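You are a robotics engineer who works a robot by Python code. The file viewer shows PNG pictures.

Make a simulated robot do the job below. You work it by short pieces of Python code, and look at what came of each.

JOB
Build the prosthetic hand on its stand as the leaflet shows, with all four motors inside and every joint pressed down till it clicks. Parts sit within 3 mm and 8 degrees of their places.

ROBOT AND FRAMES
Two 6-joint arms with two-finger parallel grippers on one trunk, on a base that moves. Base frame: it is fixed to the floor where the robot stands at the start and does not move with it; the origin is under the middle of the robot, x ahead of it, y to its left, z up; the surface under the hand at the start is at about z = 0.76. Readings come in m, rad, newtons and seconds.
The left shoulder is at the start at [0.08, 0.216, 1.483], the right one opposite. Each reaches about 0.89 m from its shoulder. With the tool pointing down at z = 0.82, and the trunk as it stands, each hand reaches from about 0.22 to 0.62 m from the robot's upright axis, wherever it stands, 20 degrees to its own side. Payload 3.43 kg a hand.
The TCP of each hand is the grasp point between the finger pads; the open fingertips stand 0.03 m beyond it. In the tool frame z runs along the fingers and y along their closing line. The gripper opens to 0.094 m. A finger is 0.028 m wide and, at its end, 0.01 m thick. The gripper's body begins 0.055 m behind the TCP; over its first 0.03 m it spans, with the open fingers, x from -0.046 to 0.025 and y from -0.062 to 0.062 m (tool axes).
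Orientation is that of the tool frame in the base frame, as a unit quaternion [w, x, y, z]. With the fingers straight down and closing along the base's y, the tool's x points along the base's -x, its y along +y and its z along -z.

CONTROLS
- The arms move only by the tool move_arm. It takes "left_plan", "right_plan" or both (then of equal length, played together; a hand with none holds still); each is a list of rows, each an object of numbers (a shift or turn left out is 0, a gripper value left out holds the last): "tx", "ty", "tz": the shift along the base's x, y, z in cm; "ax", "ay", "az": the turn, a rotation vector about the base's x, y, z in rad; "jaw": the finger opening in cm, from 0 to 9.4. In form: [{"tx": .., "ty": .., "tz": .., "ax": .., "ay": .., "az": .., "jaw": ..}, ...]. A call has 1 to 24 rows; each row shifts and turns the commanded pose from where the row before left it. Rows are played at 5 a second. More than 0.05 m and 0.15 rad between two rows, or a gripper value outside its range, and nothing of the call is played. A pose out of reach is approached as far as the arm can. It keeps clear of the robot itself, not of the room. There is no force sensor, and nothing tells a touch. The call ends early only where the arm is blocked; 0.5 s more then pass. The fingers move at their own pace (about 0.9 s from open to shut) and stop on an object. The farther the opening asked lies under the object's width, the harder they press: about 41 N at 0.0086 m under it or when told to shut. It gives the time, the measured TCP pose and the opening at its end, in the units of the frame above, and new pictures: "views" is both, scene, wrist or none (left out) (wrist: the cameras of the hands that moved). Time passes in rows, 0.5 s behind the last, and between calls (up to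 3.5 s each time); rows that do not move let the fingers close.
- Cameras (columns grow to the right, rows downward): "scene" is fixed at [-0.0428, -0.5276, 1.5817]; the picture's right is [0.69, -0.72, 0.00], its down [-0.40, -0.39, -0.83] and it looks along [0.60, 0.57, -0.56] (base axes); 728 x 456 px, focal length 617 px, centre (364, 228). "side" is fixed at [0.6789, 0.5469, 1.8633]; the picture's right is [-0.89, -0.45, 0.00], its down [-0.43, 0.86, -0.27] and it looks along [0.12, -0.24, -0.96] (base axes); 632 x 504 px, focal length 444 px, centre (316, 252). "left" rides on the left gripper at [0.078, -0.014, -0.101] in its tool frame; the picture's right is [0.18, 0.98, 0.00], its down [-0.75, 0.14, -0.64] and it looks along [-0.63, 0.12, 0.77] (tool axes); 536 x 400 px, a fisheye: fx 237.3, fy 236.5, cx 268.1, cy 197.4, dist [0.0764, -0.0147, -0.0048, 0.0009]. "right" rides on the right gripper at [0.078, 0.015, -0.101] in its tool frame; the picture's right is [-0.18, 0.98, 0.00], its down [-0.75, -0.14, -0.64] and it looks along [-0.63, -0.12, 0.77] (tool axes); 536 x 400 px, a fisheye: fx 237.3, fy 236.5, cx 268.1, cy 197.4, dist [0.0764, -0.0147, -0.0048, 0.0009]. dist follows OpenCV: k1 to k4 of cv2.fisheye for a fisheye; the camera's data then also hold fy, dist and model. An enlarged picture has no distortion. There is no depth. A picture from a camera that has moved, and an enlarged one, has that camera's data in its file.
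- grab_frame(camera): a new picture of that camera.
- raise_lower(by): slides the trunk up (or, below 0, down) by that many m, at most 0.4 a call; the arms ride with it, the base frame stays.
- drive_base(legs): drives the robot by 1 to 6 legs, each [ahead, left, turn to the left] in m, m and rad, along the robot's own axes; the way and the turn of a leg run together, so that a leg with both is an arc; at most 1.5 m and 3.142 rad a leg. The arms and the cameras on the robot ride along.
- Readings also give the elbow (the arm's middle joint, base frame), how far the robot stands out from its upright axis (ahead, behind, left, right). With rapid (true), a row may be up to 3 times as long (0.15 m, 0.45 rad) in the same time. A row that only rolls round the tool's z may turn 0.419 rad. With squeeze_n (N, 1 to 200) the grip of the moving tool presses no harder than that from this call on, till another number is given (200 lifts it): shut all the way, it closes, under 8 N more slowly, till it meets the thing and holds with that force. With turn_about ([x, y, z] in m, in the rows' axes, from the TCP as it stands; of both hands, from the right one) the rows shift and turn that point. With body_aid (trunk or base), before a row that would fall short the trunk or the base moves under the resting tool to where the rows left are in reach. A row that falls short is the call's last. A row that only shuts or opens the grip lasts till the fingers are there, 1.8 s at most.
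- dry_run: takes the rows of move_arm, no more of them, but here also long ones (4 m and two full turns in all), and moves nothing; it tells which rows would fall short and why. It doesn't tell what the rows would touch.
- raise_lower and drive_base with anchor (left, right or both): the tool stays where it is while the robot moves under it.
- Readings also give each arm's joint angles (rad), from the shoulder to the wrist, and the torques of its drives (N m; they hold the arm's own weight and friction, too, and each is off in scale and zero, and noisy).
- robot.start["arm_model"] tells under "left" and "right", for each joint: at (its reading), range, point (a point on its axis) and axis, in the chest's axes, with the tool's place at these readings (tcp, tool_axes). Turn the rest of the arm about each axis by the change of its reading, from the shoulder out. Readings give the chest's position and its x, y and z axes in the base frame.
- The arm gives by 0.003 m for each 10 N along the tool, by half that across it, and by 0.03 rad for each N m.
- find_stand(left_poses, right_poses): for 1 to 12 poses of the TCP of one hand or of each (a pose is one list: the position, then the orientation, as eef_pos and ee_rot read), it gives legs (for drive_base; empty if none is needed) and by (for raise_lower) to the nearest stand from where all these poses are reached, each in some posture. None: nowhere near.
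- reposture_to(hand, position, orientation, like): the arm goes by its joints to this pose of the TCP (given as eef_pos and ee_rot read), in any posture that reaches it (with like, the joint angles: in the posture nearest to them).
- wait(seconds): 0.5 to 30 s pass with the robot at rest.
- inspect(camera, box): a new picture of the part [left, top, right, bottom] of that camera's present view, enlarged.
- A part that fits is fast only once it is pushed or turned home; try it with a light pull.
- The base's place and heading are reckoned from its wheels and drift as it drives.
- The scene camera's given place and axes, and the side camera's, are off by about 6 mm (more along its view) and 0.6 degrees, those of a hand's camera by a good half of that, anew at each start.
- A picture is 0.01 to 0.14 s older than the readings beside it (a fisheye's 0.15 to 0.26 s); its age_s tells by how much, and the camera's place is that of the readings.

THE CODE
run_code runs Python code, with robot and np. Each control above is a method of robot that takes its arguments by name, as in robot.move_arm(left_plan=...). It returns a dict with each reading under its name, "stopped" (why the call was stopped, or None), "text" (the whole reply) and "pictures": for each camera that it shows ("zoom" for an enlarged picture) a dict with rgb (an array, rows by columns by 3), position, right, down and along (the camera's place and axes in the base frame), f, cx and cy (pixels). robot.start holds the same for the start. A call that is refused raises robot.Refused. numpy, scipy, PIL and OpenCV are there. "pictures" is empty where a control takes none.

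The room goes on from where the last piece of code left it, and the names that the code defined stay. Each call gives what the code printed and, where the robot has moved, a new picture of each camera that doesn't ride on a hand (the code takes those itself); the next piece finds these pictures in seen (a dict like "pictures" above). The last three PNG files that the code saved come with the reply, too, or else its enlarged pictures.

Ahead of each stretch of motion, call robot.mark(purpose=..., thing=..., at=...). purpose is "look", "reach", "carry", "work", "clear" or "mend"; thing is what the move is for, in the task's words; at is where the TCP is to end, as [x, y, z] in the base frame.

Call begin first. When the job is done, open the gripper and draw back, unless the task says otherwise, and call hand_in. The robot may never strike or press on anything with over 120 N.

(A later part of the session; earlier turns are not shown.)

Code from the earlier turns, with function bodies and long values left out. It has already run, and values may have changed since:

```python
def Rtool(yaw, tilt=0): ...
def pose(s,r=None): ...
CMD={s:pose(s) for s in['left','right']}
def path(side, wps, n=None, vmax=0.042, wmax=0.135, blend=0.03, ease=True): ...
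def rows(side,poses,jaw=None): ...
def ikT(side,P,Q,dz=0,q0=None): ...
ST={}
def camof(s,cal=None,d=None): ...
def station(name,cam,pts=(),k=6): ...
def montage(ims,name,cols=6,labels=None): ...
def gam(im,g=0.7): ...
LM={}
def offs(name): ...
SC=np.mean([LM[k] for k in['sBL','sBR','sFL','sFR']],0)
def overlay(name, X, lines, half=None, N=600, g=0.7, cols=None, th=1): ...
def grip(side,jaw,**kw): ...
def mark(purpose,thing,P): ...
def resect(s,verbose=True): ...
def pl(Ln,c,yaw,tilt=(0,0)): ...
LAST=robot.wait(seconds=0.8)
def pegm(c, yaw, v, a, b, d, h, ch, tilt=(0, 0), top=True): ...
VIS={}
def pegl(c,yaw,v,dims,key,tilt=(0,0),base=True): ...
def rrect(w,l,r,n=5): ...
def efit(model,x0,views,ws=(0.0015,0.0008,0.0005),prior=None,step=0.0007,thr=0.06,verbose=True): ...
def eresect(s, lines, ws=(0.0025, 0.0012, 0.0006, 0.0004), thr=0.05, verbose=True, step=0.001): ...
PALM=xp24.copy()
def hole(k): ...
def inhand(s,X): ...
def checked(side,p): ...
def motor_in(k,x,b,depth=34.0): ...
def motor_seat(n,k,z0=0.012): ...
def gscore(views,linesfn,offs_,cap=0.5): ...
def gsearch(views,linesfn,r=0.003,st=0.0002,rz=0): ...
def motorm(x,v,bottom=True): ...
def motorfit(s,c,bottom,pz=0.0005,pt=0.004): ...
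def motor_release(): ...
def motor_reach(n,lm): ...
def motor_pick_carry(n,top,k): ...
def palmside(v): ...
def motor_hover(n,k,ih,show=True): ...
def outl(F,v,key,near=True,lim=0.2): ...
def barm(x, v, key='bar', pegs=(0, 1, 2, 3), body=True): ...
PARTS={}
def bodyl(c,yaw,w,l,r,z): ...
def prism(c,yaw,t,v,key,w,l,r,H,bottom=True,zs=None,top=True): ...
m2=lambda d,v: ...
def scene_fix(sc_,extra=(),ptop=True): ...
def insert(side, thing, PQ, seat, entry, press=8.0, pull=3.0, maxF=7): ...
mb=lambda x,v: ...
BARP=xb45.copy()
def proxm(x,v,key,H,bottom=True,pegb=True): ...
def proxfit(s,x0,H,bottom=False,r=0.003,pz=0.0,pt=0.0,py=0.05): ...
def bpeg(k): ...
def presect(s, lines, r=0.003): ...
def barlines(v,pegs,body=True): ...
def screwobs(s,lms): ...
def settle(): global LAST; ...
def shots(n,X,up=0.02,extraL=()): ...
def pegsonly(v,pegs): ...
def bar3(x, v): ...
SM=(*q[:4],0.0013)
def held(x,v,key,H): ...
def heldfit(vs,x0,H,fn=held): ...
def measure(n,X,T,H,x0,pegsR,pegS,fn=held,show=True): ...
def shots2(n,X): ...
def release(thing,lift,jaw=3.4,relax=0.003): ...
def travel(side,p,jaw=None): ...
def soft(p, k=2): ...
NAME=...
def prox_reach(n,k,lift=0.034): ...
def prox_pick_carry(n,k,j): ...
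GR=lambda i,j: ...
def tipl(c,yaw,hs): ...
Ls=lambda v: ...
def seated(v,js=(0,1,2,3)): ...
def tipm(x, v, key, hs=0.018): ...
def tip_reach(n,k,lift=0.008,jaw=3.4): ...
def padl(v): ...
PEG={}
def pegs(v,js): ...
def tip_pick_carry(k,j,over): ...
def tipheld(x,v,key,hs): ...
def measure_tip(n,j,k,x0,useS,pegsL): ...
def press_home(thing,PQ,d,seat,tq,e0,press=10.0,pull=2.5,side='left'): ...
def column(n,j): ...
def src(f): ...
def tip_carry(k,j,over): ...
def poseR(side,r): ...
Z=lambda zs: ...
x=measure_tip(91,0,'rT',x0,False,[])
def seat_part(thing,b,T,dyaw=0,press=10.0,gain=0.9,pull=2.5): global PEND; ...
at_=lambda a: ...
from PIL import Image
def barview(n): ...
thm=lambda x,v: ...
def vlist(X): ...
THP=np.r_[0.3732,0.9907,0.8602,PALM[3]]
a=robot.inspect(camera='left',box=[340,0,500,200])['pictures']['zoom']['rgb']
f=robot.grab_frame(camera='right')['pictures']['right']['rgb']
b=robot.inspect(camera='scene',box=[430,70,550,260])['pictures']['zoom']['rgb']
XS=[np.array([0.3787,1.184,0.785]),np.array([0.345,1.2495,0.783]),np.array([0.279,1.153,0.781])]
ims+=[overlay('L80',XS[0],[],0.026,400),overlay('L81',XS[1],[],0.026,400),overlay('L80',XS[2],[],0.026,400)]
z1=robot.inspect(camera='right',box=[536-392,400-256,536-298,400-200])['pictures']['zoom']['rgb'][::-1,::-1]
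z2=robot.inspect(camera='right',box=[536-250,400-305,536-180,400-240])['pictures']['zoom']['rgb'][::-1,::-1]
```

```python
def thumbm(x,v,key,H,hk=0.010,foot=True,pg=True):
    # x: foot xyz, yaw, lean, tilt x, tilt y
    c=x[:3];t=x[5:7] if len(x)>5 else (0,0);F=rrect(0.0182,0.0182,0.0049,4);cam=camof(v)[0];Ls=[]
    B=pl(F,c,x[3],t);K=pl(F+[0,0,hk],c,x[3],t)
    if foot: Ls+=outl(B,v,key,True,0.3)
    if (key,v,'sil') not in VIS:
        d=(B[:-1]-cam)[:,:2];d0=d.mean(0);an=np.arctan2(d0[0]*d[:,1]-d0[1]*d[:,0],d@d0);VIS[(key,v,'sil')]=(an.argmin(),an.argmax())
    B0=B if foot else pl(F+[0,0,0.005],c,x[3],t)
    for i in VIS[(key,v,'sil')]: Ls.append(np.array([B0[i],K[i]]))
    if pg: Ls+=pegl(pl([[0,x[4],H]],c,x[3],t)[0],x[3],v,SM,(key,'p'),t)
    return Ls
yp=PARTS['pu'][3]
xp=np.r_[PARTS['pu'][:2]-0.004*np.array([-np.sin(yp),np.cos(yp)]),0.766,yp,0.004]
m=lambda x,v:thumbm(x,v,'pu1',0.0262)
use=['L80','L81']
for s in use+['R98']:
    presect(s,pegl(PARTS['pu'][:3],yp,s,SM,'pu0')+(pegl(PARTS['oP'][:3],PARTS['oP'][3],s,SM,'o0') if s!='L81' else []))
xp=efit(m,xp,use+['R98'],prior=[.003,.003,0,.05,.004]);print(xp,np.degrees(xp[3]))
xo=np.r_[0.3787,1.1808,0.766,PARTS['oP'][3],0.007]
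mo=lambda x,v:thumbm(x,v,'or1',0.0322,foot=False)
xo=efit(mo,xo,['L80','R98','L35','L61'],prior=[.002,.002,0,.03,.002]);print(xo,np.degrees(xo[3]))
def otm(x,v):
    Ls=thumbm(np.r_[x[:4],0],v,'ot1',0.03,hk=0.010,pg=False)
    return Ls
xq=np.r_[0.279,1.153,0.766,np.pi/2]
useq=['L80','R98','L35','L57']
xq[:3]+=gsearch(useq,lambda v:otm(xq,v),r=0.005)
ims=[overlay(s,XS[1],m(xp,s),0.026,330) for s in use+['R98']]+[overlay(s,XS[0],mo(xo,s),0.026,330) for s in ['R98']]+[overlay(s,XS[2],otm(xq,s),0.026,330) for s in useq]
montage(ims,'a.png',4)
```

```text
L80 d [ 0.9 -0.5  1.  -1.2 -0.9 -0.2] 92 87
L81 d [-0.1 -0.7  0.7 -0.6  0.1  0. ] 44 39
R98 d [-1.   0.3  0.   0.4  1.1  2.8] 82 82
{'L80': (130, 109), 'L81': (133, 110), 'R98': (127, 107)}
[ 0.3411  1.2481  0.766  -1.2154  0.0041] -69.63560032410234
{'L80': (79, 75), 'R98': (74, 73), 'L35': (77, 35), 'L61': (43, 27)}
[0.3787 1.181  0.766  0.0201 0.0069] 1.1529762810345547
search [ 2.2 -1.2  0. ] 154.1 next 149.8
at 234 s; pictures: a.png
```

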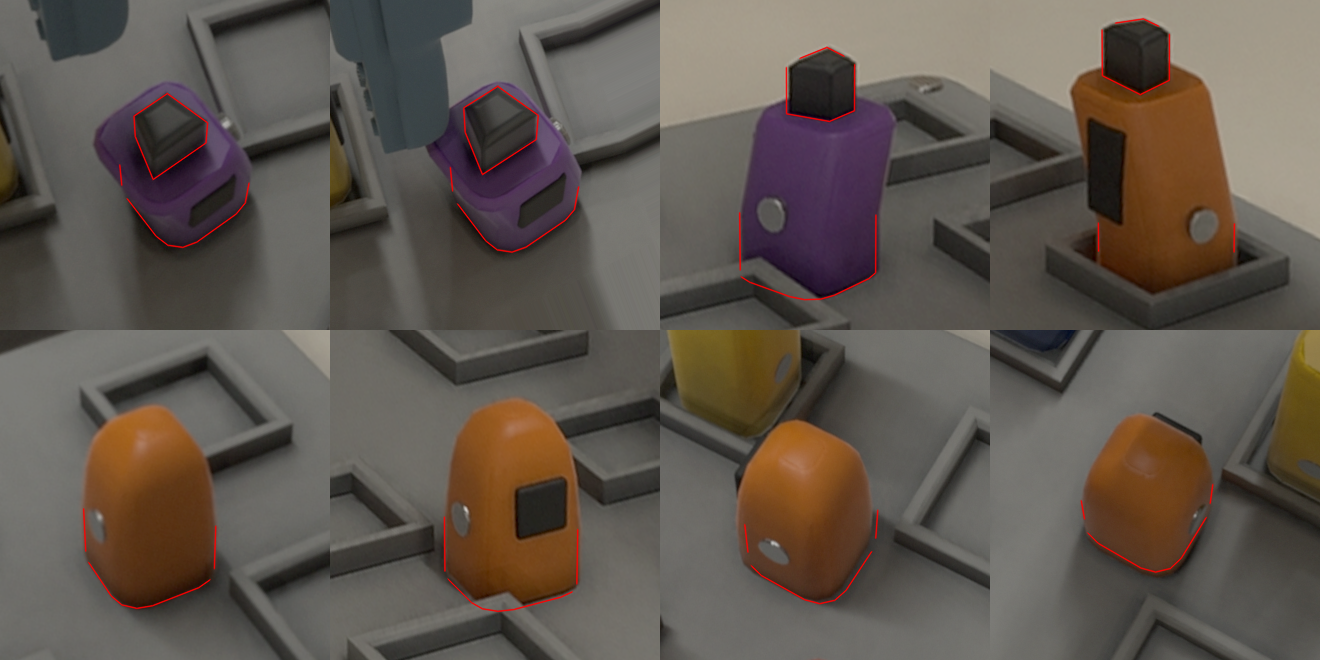

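```python
NAME.update(oP='orange thumb base part',pu='purple thumb middle part',oT='orange thumb tip')
THB={'oP':dict(foot=np.array([0.3787,1.181,0.766]),yaw=np.radians(1.3),lean=0.007,H=0.0322,tilt=25,g=np.array([-0.0006,0.0025,0.014])),
     'pu':dict(foot=np.array([0.3411,1.2481,0.766]),yaw=np.radians(-69.0),lean=0.004,H=0.0262,tilt=20,g=np.array([-0.0006,0.0005,0.011])),
     'oT':dict(foot=xq[:3].copy(),yaw=np.pi/2,lean=0,H=0.030,tilt=14,g=np.array([-0.0006,0.0,0.009]))}
OFT=np.array([0.0006,0.0012,0.0])
def gpose(k,foot,yaw):
    d=THB[k];Q=Rtool(90+np.degrees(yaw),d['tilt']);return pl([d['g']],np.array(foot),yaw)[0]-0.0294*Q[:,2]-OFT,Q
for k in THB:
    G,Q=gpose(k,THB[k]['foot'],THB[k]['yaw']);print(k,G,ikT('left',G,Q),ikT('left',G+[0,0,0.04],Q))
G,QG=gpose('oP',THB['oP']['foot'],THB['oP']['yaw']);mark('reach',NAME['oP'],G)
p=soft(path('left',[([0.3735,1.035,0.925],Rtool(92,58)),([G[0],G[1]-0.012,G[2]+0.05],Rtool(91.3,27)),(G,QG)],blend=0.02),1)
jw=[4.6]*5+[3.4]*(len(p)-5)
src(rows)
```

```text
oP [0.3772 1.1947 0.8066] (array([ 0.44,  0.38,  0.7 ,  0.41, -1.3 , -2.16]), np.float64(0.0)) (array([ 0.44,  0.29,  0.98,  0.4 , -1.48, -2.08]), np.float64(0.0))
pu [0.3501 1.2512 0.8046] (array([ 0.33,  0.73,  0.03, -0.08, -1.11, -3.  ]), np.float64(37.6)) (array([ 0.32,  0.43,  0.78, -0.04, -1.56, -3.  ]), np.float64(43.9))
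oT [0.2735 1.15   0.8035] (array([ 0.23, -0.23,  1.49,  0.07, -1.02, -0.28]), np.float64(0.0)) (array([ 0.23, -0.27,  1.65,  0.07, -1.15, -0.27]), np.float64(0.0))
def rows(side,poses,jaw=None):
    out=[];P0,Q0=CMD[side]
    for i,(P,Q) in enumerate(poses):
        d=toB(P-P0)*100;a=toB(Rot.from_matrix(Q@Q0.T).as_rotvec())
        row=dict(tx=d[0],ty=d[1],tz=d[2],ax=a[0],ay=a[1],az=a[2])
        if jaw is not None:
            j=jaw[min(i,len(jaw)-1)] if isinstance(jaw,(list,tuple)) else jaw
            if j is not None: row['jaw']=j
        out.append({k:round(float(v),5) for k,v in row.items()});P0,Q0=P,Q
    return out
at 234 s; pictures: none, as the robot has not moved
```

```python
travel('left',p,jw)
station('L99','left',[XS[0]],k=4.5);station('R99','right',[XS[0]+[0,0.005,0.01]],k=5)
montage([overlay('L99',XS[0],mo(xo,'L99'),0.03,500),overlay('R99',XS[0]+[0,0.005,0.01],[],0.035,500)],'a.png',2)
station('R99','right',[CMD['left'][0]+CMD['left'][1]@[0.06,-0.014,-0.095]],k=3)
Pm,Qm=pose('left')
box=[np.array([[a,-0.014,b] for a,b in pts])@Qm.T+Pm for pts in ([(-0.046,-0.055),(0.025,-0.055),(0.025,-0.085),(-0.046,-0.085),(-0.046,-0.055)],[(0.058,-0.081),(0.098,-0.081),(0.098,-0.121),(0.058,-0.121),(0.058,-0.081)])]
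Image.fromarray(overlay('R99',Pm+Qm@[0.04,-0.014,-0.08],box,0.09,700)).save('b.png')
```

```text
t 236.3 n 11 stopped None chest z 1.4965 {"left joints allow a turn about the tool's z of": [0.698, -5.061]}
  left cmd [0.3772 1.1947 0.8066] meas-cmd mm [-0.2  0.  -2.1] rot mrad [-5.1  2.8 -2.6] open 0.0344 tq [-1.13, 16.7, -1.92, 6.51, 0.28, -0.09, -0.15]
at 236 s; pictures: scene, side, a.png, b.png
```

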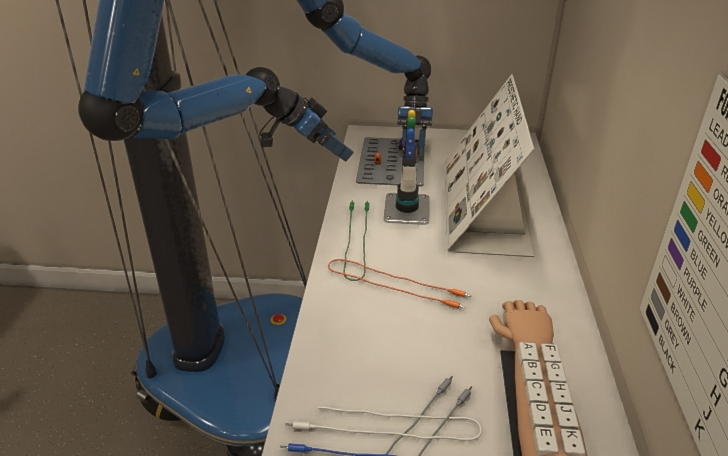

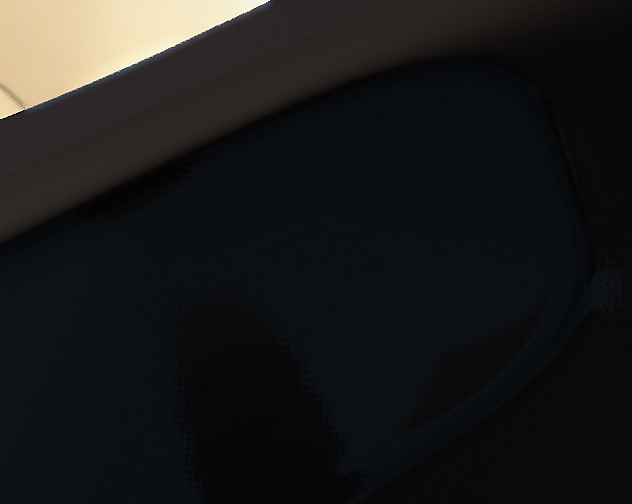

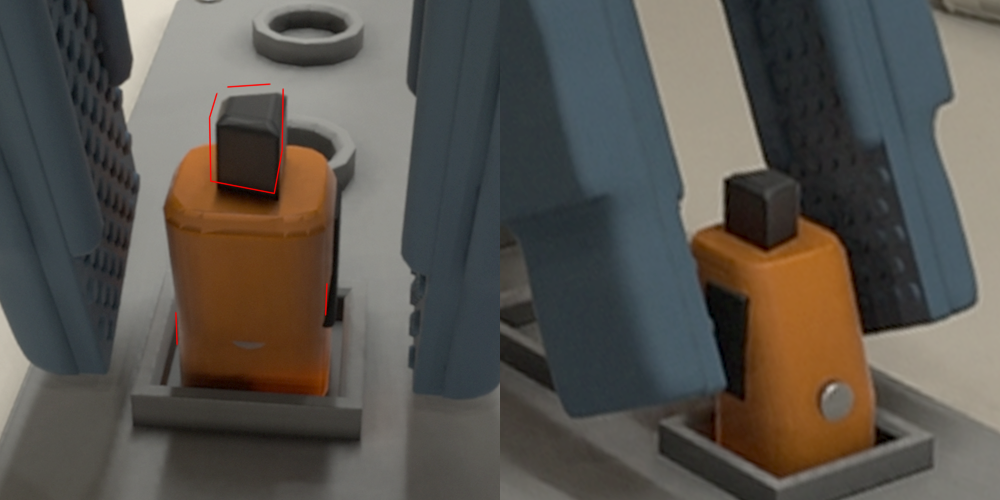

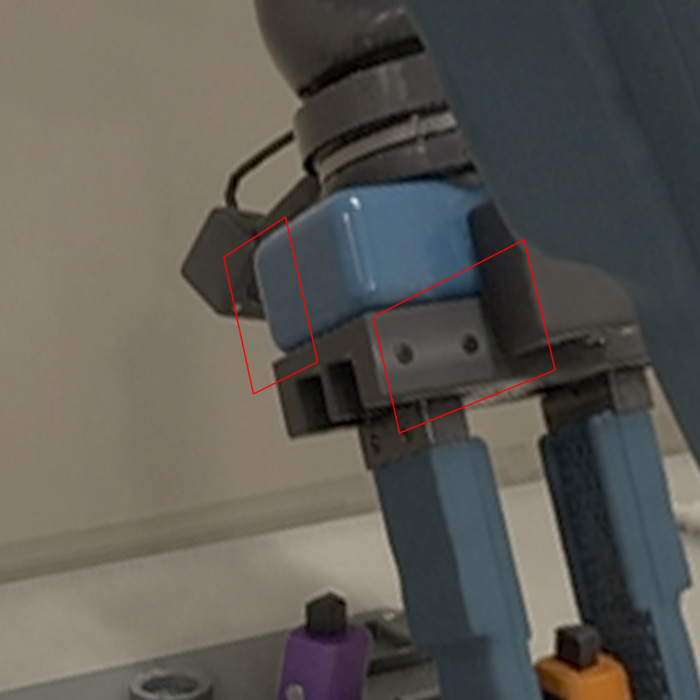

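```python
r=grip('left',0);assert 0.014<r['left_opening']<0.023
def thumb_carry(k,T,flip=False):
    G=CMD['left'][0];H,Q=gpose(k,T[:3]+[0,0.0003,0.0125],T[3]);mark('carry',NAME[k],H-[0,0,0.0125])
    travel('left',soft(path('left',[(G+[0,0,0.035],None),(H+[0,0.055,0.010],Q),(H+[0,0.002,0.008],None),(H,None)],blend=0.012)))
    return np.r_[T[:3]+[0,0,0.0125],T[3],THB[k]['lean'],0,0]
x0=thumb_carry('oP',THP)
def thshots(n,X):
    station('L%d'%n,'left',[X,X+[0,0,0.02],X-[0,0,0.02]],k=5);station('R%d'%n,'right',[X,X+[0,0,0.02],PALM[:3]-[0,-0.04,0.01]]);return ['L%d'%n,'R%d'%n]
X=THP[:3]+[0,0,0.012];vs=thshots(100,X)
thp=lambda v:pegl(THP[:3],THP[3],v,SM,'thp3')
mh=lambda x,v:thumbm(x,v,'orh',0.0322,pg=(v[0]=='L'))
montage([overlay(s,X+[0,0,0.008],thp(s)+mh(x0,s),0.035,600) for s in vs],'b.png',2)
```

```text
t 237.3 n 1 stopped None chest z 1.4965 {"left joints allow a turn about the tool's z of": [0.698, -5.061]}
  left cmd [0.3772 1.1947 0.8066] meas-cmd mm [ 0.2  0.2 -2. ] rot mrad [-5.7  0.9 -2.2] open 0.0175 tq [-0.78, 16.31, -1.95, 6.25, 0.35, -0.21, -0.19]
t 239.6 n 11 stopped None chest z 1.4965 {"left joints allow a turn about the tool's z of": [1.396, -4.538]}
  left cmd [0.3714 1.0047 0.9133] meas-cmd mm [-0.8  0.  -1.4] rot mrad [ 1.8 -3.3  0.3] open 0.0175 tq [-0.52, 12.0, -2.04, 8.46, 0.46, 0.06, -0.26]
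at 240 s; pictures: scene, side, b.png
```

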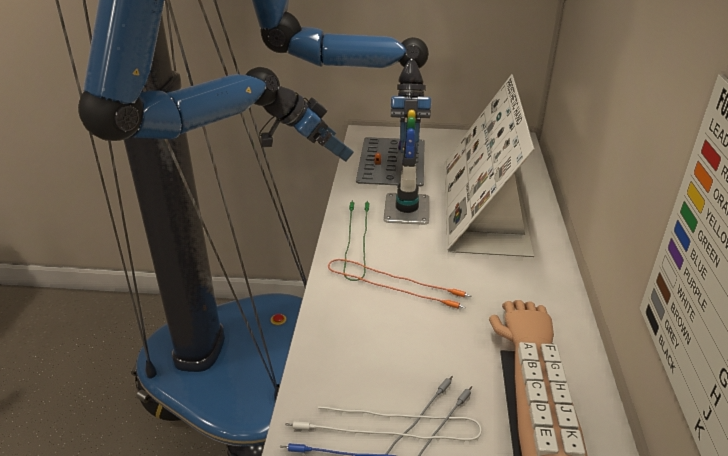

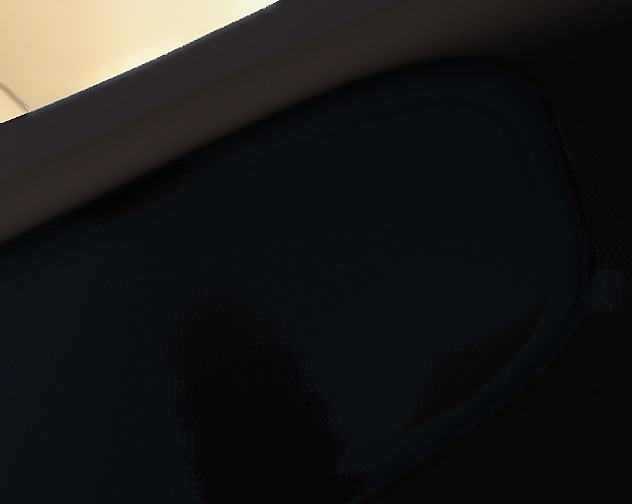

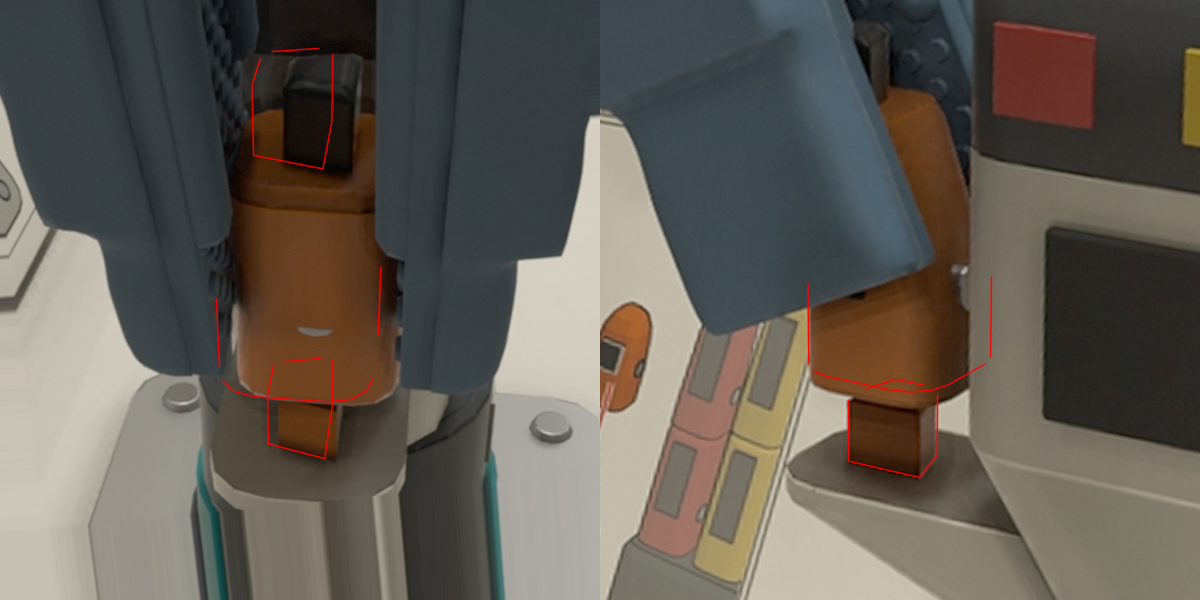

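```python
def pegbase(c,yaw,v,key,hz=0.004):
    Bw,Sh,Tp,vis=pegm(c,yaw,v,*SM);vis=VIS.setdefault((key,v),vis);Ls=[]
    for i in range(4):
        if vis[i]: Ls.append(Bw[i:i+2])
        if vis[i]!=vis[i-1]: Ls.append(np.array([Bw[i],Bw[i]+[0,0,hz]]))
    return Ls
def clipL(Ls,v,X,umax):
    # keep the pieces left of umax (m across the view at X)
    c=camof(v)[0];a=np.array(X)-c;a/=np.linalg.norm(a);ex=np.cross(a,[0,0,1.]);ex/=np.linalg.norm(ex)
    keep=VIS.setdefault(('clip',v,len(Ls)),[bool((((np.array(L)-X)@ex)<umax).all()) for L in Ls])
    return [L for L,k_ in zip(Ls,keep) if k_]
L_,R2=vs
presect(L_,pegbase(THP[:3],THP[3],L_,'thb',0.005),r=0.002);presect(R2,pegbase(THP[:3],THP[3],R2,'thb',0.007)+barlines(R2,()),r=0.002)
def mh(x,v):
    Ls=thumbm(x,v,'orh',0.0322,pg=(v[0]=='L'),hk=0.006)
    return clipL(Ls,v,X,0.0075) if v[0]=='R' else Ls
x=x0.copy();x[:3]+=gsearch(vs,lambda v:mh(x,v),r=0.004,rz=0.003)
x=efit(mh,x,vs,prior=[.002,.002,.002,.02,.0003,.01,.01],ws=(0.0007,0.0004));print(x,round(np.degrees(x[3]),2),'foot-peg',np.round((x[:3]-THP[:3])*1000,1))
montage([overlay(s,X+[0,0,0.008],pegbase(THP[:3],THP[3],s,'thb')+mh(x,s),0.03,700) for s in vs],'b.png',2);offs(L_)
```

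```text
L100 d [ 1.1 -0.   0.2 -0.1 -0.7  0.8] 25 25
R100 d [ 0.1 -0.1  0.1  0.3 -0.2 -0.3] 104 101
Traceback (most recent call last):
  File "code129", line 17, in <module>
    x=x0.copy();x[:3]+=gsearch(vs,lambda v:mh(x,v),r=0.004,rz=0.003)
                       ~~~~~~~^^^^^^^^^^^^^^^^^^^^^^^^^^^^^^^^^^^^^^
  File "code57", line 17, in gsearch
    O=np.array([[a,b,c] for c in zs for a in g for b in g]);sc=gscore(views,linesfn,O);i=sc.argmax()
                                                               ~~~~~~^^^^^^^^^^^^^^^^^
  File "code57", line 12, in gscore
    g=np.linalg.norm(cv2.remap(I,A[...,0],A[...,1],cv2.INTER_LINEAR)-cv2.remap(I,B[...,0],B[...,1],cv2.INTER_LINEAR),axis=2)
                     ~~~~~~~~~^^^^^^^^^^^^^^^^^^^^^^^^^^^^^^^^^^^^^^
cv2.error: OpenCV(4.12.0) /io/opencv/modules/imgproc/src/imgwarp.cpp:1713: error: (-215:Assertion failed) dst.cols < SHRT_MAX && dst.rows < SHRT_MAX && src.cols < SHRT_MAX && src.rows < SHRT_MAX in function 'remap'
at 240 s; pictures: none, as the robot has not moved
```

```python
x=x0.copy();x[:3]+=[-0.001,0,-0.001];x[:3]+=gsearch(vs,lambda v:mh(x,v),r=0.003,rz=0.003)
x=efit(mh,x,vs,prior=[.002,.002,.002,.02,.0003,.01,.01],ws=(0.0007,0.0004));print(x,round(np.degrees(x[3]),2),'foot-peg',np.round((x[:3]-THP[:3])*1000,1))
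montage([overlay(s,X+[0,0,0.008],pegbase(THP[:3],THP[3],s,'thb')+mh(x,s),0.03,700) for s in vs],'b.png',2);offs(L_)
```

```text
search [-0.4 -1.4 -0.3] 93.1 next 90.7
{'L100': (103, 79), 'R100': (37, 37)}
[ 0.372   0.9894  0.8716  0.043   0.0071 -0.0051 -0.0071] 2.46 foot-peg [-1.2 -1.3 11.4]
L100 fit [-0.5  0.4 -0.8 -0.3 -2.   6. ] cam [-1.8  0.5 -1.  -0.2 -1.3  5.2] meas [-0.8  0.  -1.4  1.8 -3.3  0.3]
at 240 s; pictures: b.png
```

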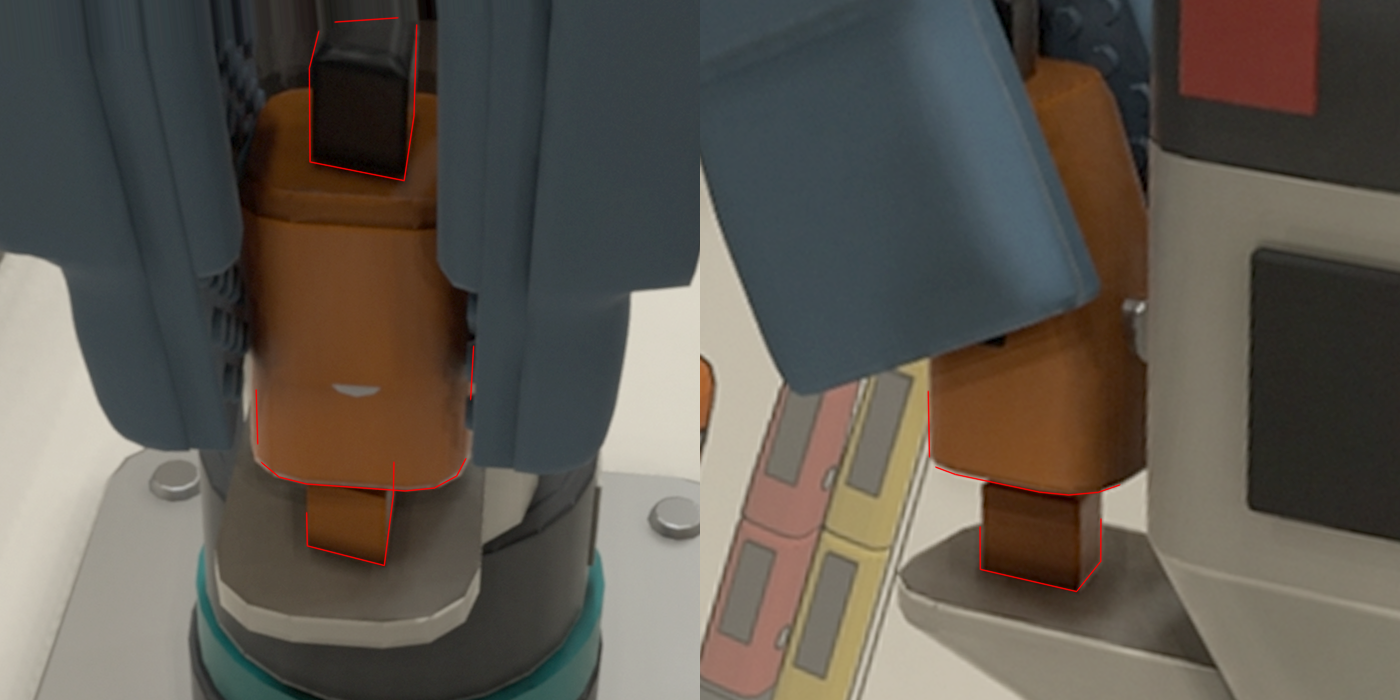

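```python
def thcol(n,Xs):
    s='R%d'%n;W=np.array([SC[0],SC[1],0.812]);station(s,'right',list(Xs)+[W,bpeg(0)-[0.015,0,0.021]])
    return [overlay(s,X_,[],0.018,330) for X_ in Xs]+[overlay(s,W,[],0.034,330,g=0.6)]
ok=seat_part(NAME['oP'],x[:3],THP[:3],press=7.0,gain=0.9,pull=2.5);print(ok)
montage(thcol(101,[THP[:3]]),'a.png',2)
```

```text
t 240.5 n 3 stopped None chest z 1.4968 {"left joints allow a turn about the tool's z of": [1.396, -4.538]}
  left cmd [0.3725 1.0058 0.9059] meas-cmd mm [-1.1  0.3 -0. ] rot mrad [ 1.8 -3.3  0.3] open 0.0175 tq [-0.83, 12.34, -1.86, 8.35, 0.37, 0.2, -0.25]
entered: F [-0.8  0.4  0.9] give 1.4
t 241.6 n 5 stopped None chest z 1.4965 {"left joints allow a turn about the tool's z of": [1.396, -4.538]}
  left cmd [0.3725 1.0045 0.8949] meas-cmd mm [-0.2  3.2  5.1] rot mrad [-0.9 -4.   3. ] open 0.0175 tq [-1.41, 8.66, -1.79, 4.35, -0.44, 0.41, -0.29]
pressed: F [-2.2  2.1 13.9] give 6.5 -> rests at descent 11.9 of 11.4
t 242.5 n 4 stopped None chest z 1.4976 {"left joints allow a turn about the tool's z of": [1.396, -4.538]}
  left cmd [0.3725 1.0058 0.9042] meas-cmd mm [ 0.   1.4 -3.8] rot mrad [ 2.6 -1.   1.7] open 0.0175 tq [-1.75, 15.99, -1.55, 10.82, 1.74, 0.05, -0.18]
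pulled: F [-0.3  3.2 -8.1] give -2.4
True
at 243 s; pictures: scene, side, a.png
```

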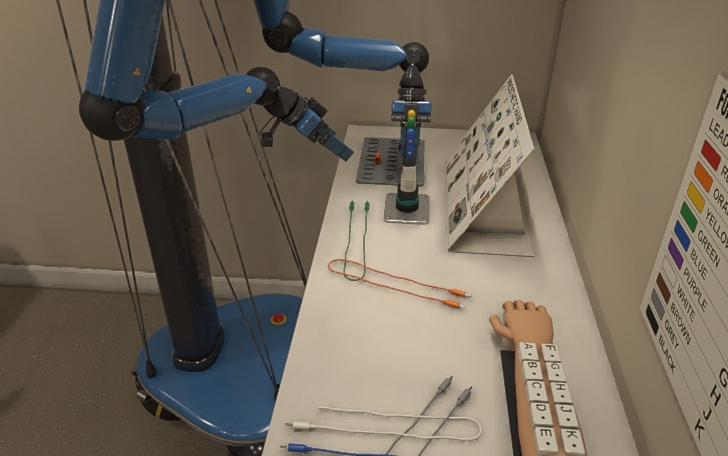

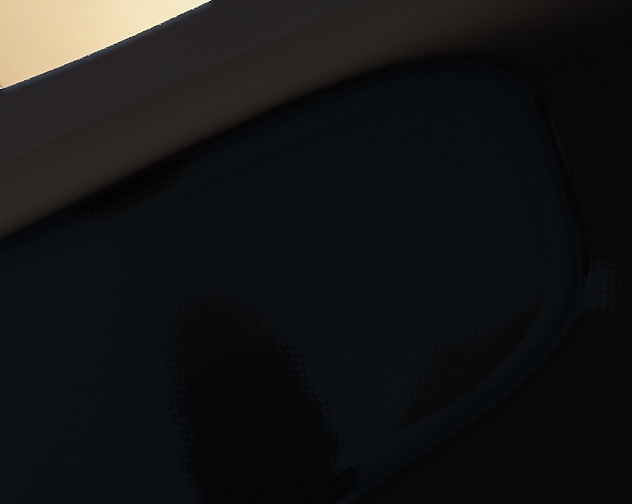

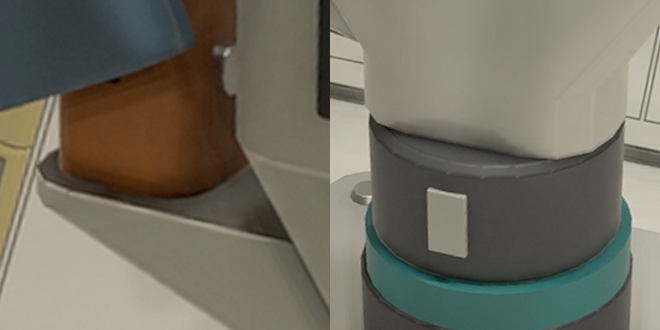

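```python
release(NAME['oP'],0.0,jaw=3.4,relax=0.0027)
vs=thshots(102,THP[:3]+[0,0.007,0.032])
def gpose(k,foot,yaw):
    d=THB[k];Q=Rtool(270+np.degrees(yaw),-d['tilt']) if d.get('flip') else Rtool(90+np.degrees(yaw),d['tilt'])
    return pl([d['g']],np.array(foot),yaw)[0]-0.0294*Q[:,2]-OFT,Q
THB['pu']['flip']=True
T2=np.r_[pl([[0,0.007,0.0322]],THP[:3],THP[3])[0],THP[3]]
q0=np.array(LAST['left_joint angles'])
for th in (8,12,15,20):
    THB['pu']['tilt']=th
    G,Q=gpose('pu',THB['pu']['foot'],THB['pu']['yaw']);H,Q2=gpose('pu',T2[:3],T2[3])
    qa=q0.copy();qa[6]=-0.2;qb=q0.copy();qb[6]=1.3
    cam=H+Q2@[0.078,-0.014,-0.101]
    print(th,ikT('left',G,Q,q0=qa),ikT('left',H,Q2,q0=qb),'cam',cam,'body',H+Q2@[0.025,0,-0.055],H+Q2@[0.025,0,-0.085])
t2=lambda v:pegl(T2[:3],T2[3],v,SM,'t2a')
montage([overlay(s,T2[:3],t2(s),0.03,500) for s in vs],'b.png',2)
```

```text
t 243.3 n 1 stopped None chest z 1.4978 {"left joints allow a turn about the tool's z of": [1.396, -4.538]}
  left cmd [0.3725 1.0058 0.9015] meas-cmd mm [ 0.3  0.2 -1.6] rot mrad [-1.4 -0.6 -2.3] open 0.0336 tq [-1.08, 13.0, -1.7, 8.03, 0.54, 0.15, -0.22]
8 (array([ 0.39,  0.29,  0.9 , -0.01, -1.33, -0.05]), np.float64(0.0)) (array([-0.18,  0.09,  1.58,  0.14, -1.64,  1.78]), np.float64(0.0)) cam [0.3882 0.9385 1.0434] body [0.3722 0.984  0.9905] [0.3721 0.9881 1.0202]
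12 (array([ 0.39,  0.36,  0.78, -0.01, -1.35, -0.04]), np.float64(0.0)) (array([-0.14,  0.08,  1.58,  0.21, -1.63,  1.74]), np.float64(0.0)) cam [0.3878 0.9484 1.0472] body [0.372  0.9901 0.9912] [0.3717 0.9963 1.0205]
15 (array([ 0.39,  0.43,  0.66, -0.01, -1.35, -0.04]), np.float64(0.0)) (array([-0.11,  0.08,  1.58,  0.26, -1.62,  1.72]), np.float64(0.0)) cam [0.3874 0.956  1.0495] body [0.3718 0.9947 0.9914] [0.3714 1.0024 1.0204]
20 (array([ 0.39,  0.65,  0.22, -0.02, -1.21, -0.04]), np.float64(1.3)) (array([-0.05,  0.07,  1.57,  0.35, -1.61,  1.67]), np.float64(0.0)) cam [0.3869 0.9689 1.0526] body [0.3715 1.0023 0.9913] [0.371  1.0126 1.0195]
at 243 s; pictures: scene, side, b.png
```

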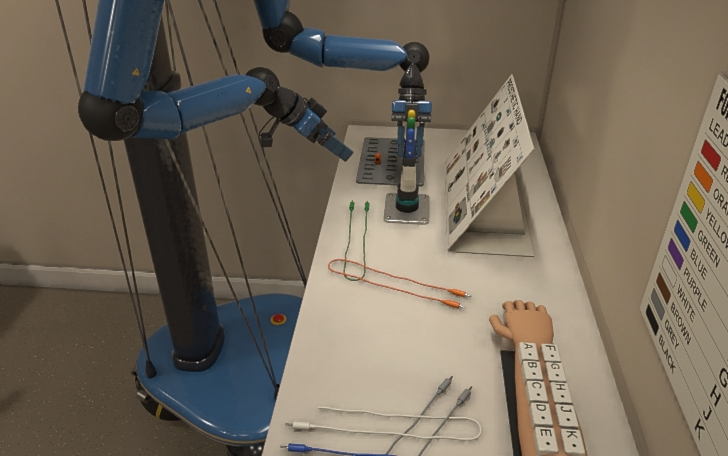

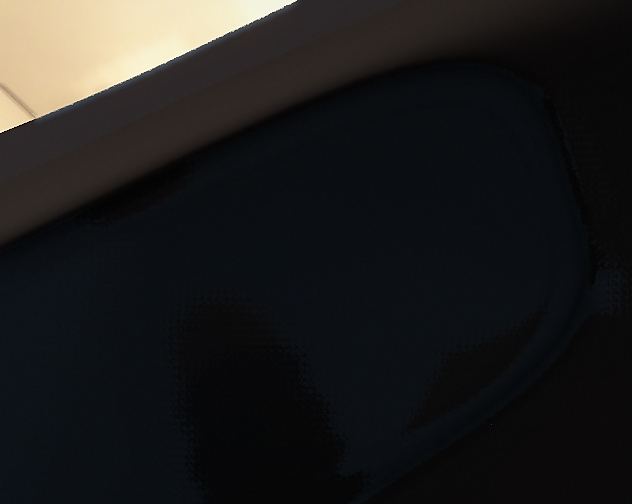

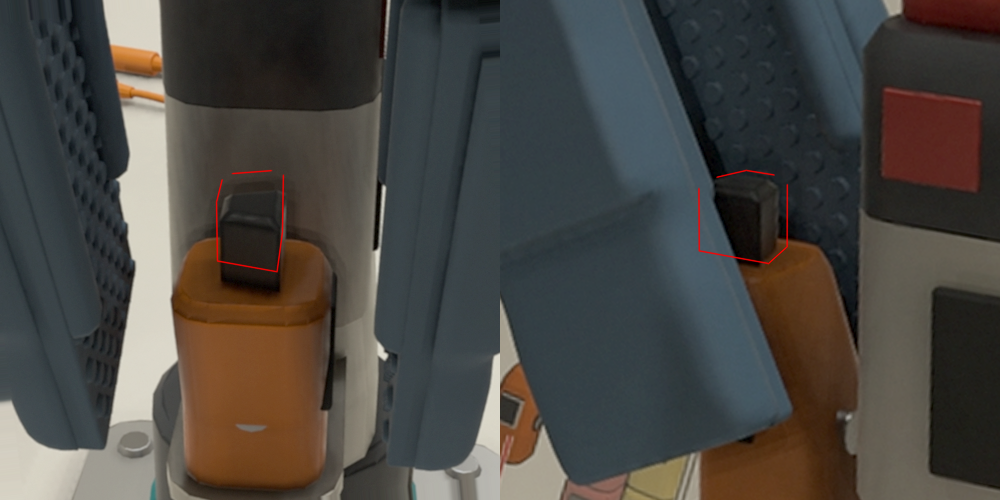

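```python
THB['pu'].update(tilt=17,g=np.array([0,0.0012,0.0135]));THB['oT']['g'][0]=0
OFT=np.array([0.0002,0.0004,-0.001])
G,QG=gpose('pu',THB['pu']['foot'],THB['pu']['yaw']);mark('reach',NAME['pu'],G)
P0,Q0=CMD['left']
p=soft(path('left',[(P0+[-0.001,0.055,0.006],None),([0.345,1.235,0.868],QG),(G+[0,0,0.025],None),(G,None)],blend=0.015),1)
print(len(p))
travel('left',p,3.4)
station('L103','left',[XS[1]],k=4.5);station('R103','right',[XS[1]+[0,0.0,0.01],T2[:3],PALM[:3]-[0,-0.04,0.01],bpeg(2)],k=6)
presect('R103',barlines('R103',()))
montage([overlay('L103',XS[1],m(xp,'L103'),0.03,500),overlay('R103',XS[1]+[0,0.0,0.005],[],0.035,500),overlay('R103',T2[:3]-[0,0,0.008],t2('R103'),0.03,500)],'a.png',3)
```

```text
22
t 248.2 n 22 stopped None chest z 1.4979 {"left joints allow a turn about the tool's z of": [2.967, -2.967]}
  left cmd [0.35   1.2512 0.8086] meas-cmd mm [ 0.3  0.3 -0.5] rot mrad [1.5 1.4 2.2] open 0.0336 tq [-0.82, 18.18, -2.03, 6.23, -0.08, -0.18, -0.17]
R103 d [ 0.2 -1.2 -0.2  0.7  0.4 -2.1] 110 110
at 248 s; pictures: scene, side, a.png
```

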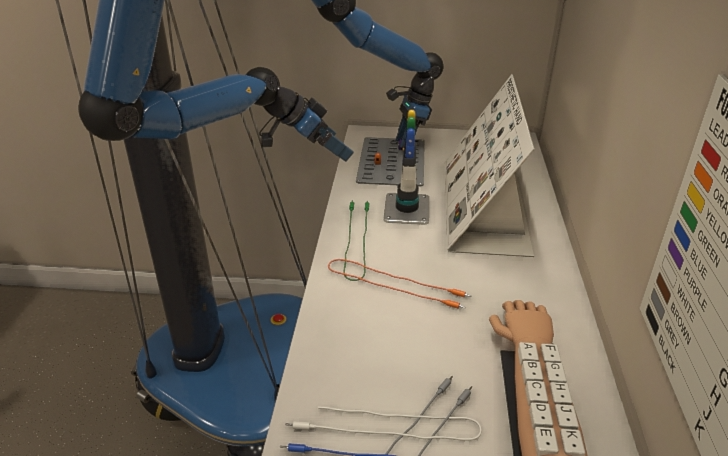

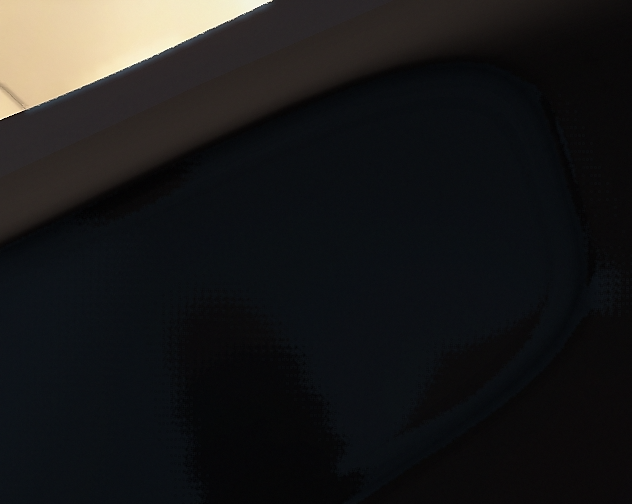

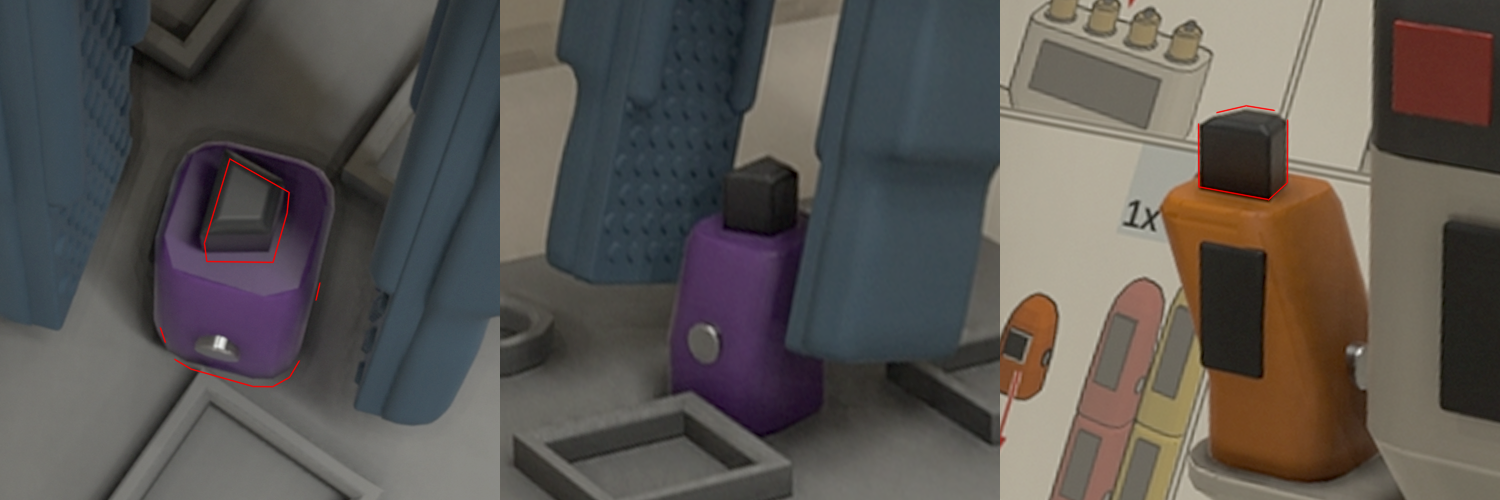

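```python
r=grip('left',0);assert 0.014<r['left_opening']<0.023
x0=thumb_carry('pu',T2)
X=T2[:3]+[0,0,0.012];vs=thshots(104,X);station('L104','left',[[0.375,0.97,0.925],LM['sBL'],LM['sFL']],k=5);station('scene104','scene',[X+[0,0,0.01]])
mh=lambda x,v:thumbm(x,v,'puh',0.0262,pg=(v[0]=='L'),hk=0.008)
montage([overlay(s,X+[0,0,0.004],t2(s)+mh(x0,s),0.035,520) for s in vs+['scene104']],'b.png',3)
```

```text
t 248.9 n 1 stopped None chest z 1.4979 {"left joints allow a turn about the tool's z of": [2.967, -2.967]}
  left cmd [0.35   1.2512 0.8086] meas-cmd mm [ 0.4  0.2 -0.1] rot mrad [1.5 1.4 2.2] open 0.0176 tq [-1.05, 18.34, -1.99, 5.98, -0.06, -0.13, -0.21]
t 252.4 n 17 stopped None chest z 1.497 {"left joints allow a turn about the tool's z of": [4.712, -1.222]}
  left cmd [0.3723 1.0074 0.9475] meas-cmd mm [2.1 1.3 1.1] rot mrad [ 0.6  0.1 -3.4] open 0.0176 tq [-0.6, 12.86, -1.91, 8.61, 0.37, 0.11, -0.27]
at 252 s; pictures: scene, side, b.png
```

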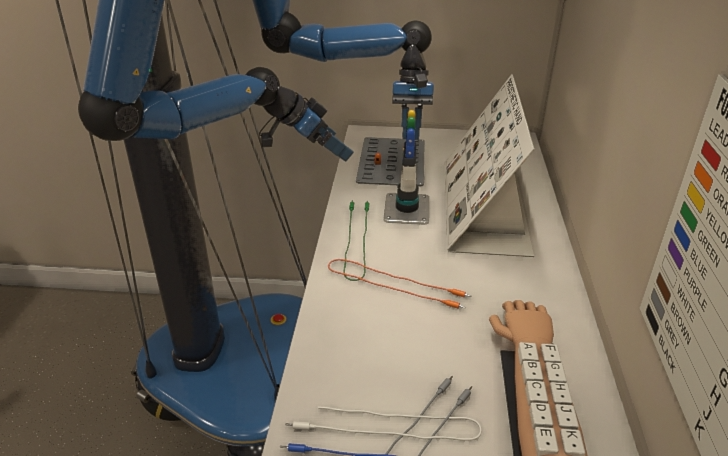

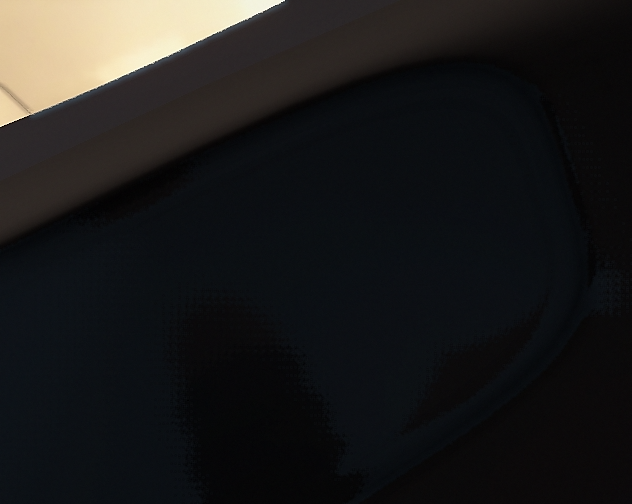

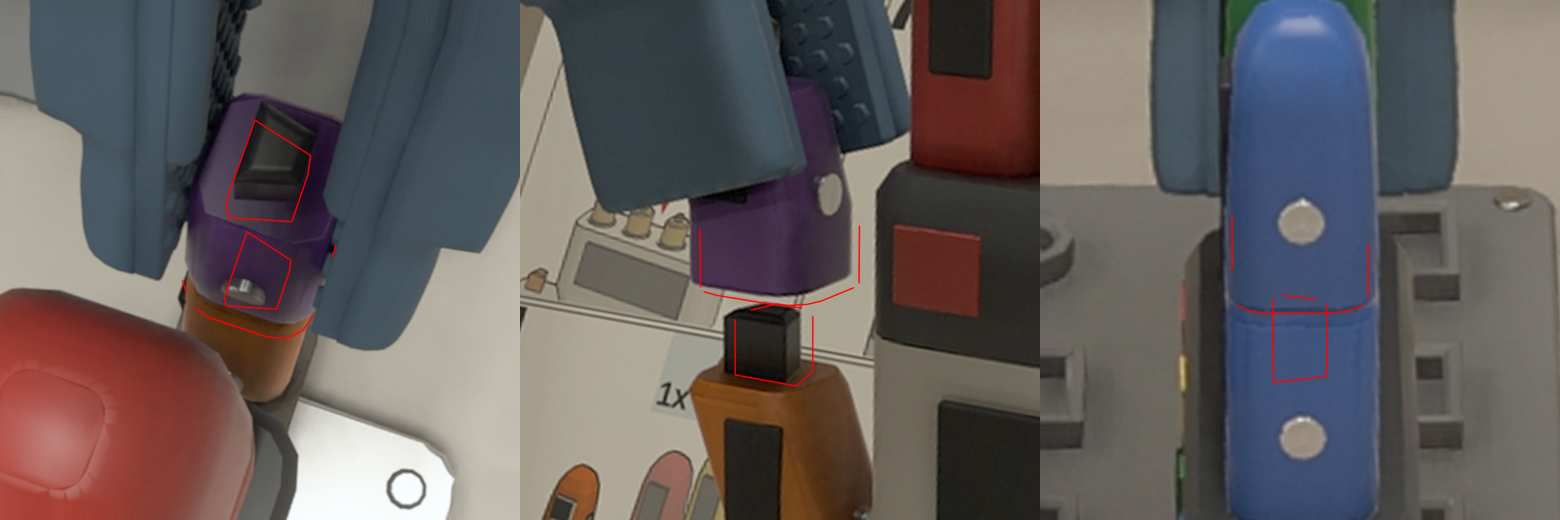

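```python
L_,R2=vs;S_='scene104'
F4=rrect(0.0182,0.0182,0.0049,4)
ob=lambda v:outl(pl(F4,THP[:3],THP[3]),v,'obf',True,0.3)
bl=lambda v:outl(pl(rrect(0.030,0.092,0.008,4),BARP[:3]-[0,0,0.0025],BARP[3]),v,'bt',False,0.3)
presect(R2,pegbase(T2[:3],T2[3],R2,'t2b',0.007)+barlines(R2,()),r=0.002)
presect(S_,barlines(S_,())+prism(PEG[3][:3],PEG[3][3],(0,0),S_,'bcol',0.0182,0.0182,0.0049,0.030),r=0.002)
mh=lambda x,v:thumbm(x,v,'puh',0.0262,pg=(v[0]=='L'),hk=0.008)
x=x0.copy();x[:3]+=gsearch(vs,lambda v:mh(x,v),r=0.003,rz=0.003)
x=efit(mh,x,vs,prior=[.002,.002,.002,.02,.0003,.01,.01],ws=(0.0007,0.0004));print(x,round(np.degrees(x[3]),2),'foot-peg',np.round((x[:3]-T2[:3])*1000,1))
om=[pl(F4+[0,0,h_],THP[:3],THP[3]) for h_ in (0,0.010)]+[pl(F4+[0,0.007,0.031],THP[:3],THP[3])]
fing=[pl([[s_*0.0205,0,0.014],[s_*0.0205,0,0.03]],x[:3],x[3]) for s_ in(-1,1)]
ims=[overlay(L_,X-[0,0.008,0.005],om+mh(x,L_),0.025,560,cols=[(0,255,0)]*3+[(255,0,0)]*40),overlay(R2,X,t2(R2)+mh(x,R2),0.025,560),overlay(S_,X+[0,0,0.012],fing+prism(PEG[3][:3],PEG[3][3],(0,0),S_,'bcol',0.0182,0.0182,0.0049,0.030),0.028,560)]
montage(ims,'b.png',3);offs(L_)
```

```text
R104 d [ 0.5 -0.8 -0.4 -0.1  0.2 -1.9] 105 105
scene104 d [ 0.1 -0.  -0.  -0.3 -0.3 -0.6] 101 91
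search [-0.2  2.   0.6] 95.5 next 93.8
{'L104': (106, 86), 'R104': (52, 44)}
[ 0.3726  0.9997  0.9055  0.0463  0.0041 -0.001   0.0065] 2.65 foot-peg [-0.3  2.  13.1]
L104 fit [ 0.2  2.6  0.8 -1.   0.5 -0.5] cam [ 0.2  2.6  0.8 -1.   0.5 -0.5] meas [ 2.1  1.3  1.1  0.6  0.1 -3.4]
at 252 s; pictures: b.png
```

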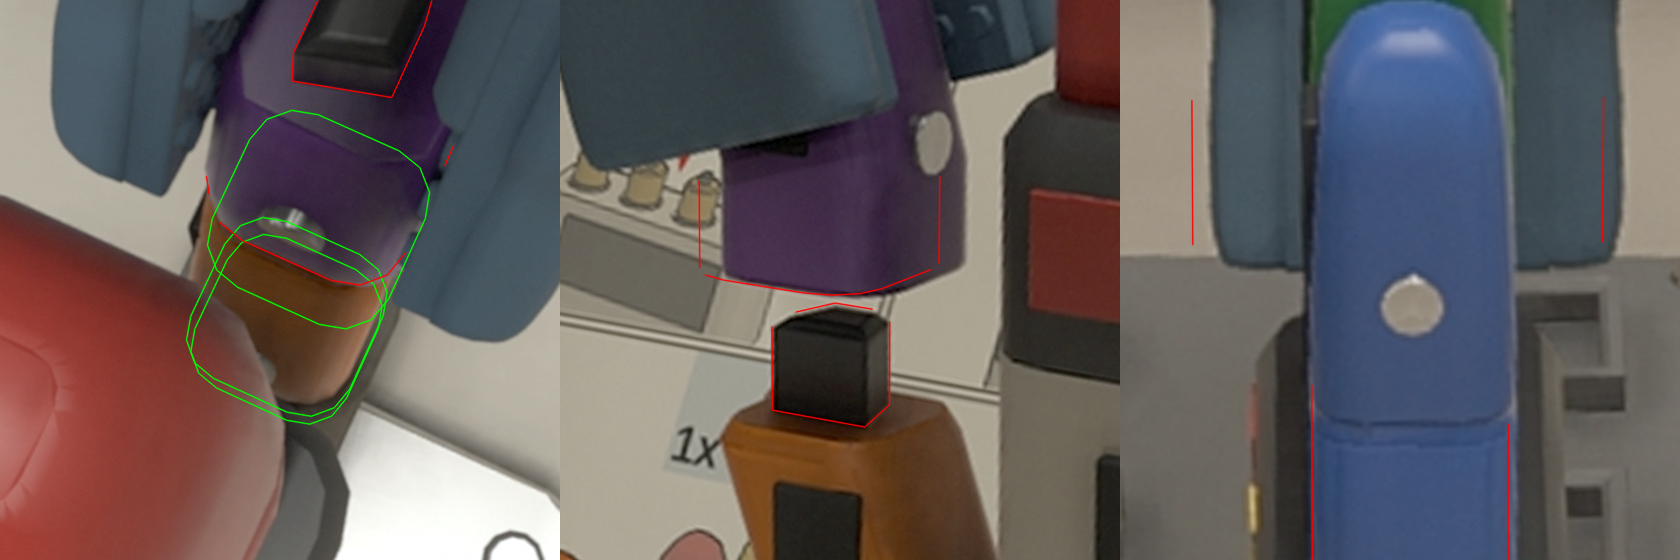

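```python
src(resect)
def obl(v):
    B=pl(F4,THP[:3],THP[3]);K=pl(F4+[0,0,0.010],THP[:3],THP[3]);Tt=pl(F4+[0,0.007,0.030],THP[:3],THP[3])
    # index: 0-3 (+x,+y) corner, 4-7 (-x,+y), 8-11 (-x,-y), 12-15 (+x,-y)
    return [B[12:16],np.array([B[15],B[0]*0.5+B[15]*0.5]),np.array([K[8],Tt[8]])]
ST[L_]['d']=np.zeros(6)
scr=[]
for l in ('sBL','sFL'):
    t_=np.linspace(0,2*np.pi,17);scr.append(LM[l]+0.0028*np.stack([np.cos(t_),np.sin(t_),0*t_],1))
montage([overlay(L_,THP[:3]+[0,-0.003,0.01],obl(L_),0.02,600),overlay(L_,LM['sBL'],scr,0.012,600)],'b.png',2)
```

```text
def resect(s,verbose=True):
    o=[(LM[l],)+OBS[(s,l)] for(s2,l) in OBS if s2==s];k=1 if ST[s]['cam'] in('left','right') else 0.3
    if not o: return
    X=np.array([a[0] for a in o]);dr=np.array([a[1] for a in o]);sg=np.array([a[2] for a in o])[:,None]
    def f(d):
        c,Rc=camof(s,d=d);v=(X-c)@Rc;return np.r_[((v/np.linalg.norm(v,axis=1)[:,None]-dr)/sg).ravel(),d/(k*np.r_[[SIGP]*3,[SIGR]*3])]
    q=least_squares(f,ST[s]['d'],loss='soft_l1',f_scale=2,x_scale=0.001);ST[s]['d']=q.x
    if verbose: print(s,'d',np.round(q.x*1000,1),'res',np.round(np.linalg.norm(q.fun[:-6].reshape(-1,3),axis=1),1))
at 252 s; pictures: b.png
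```

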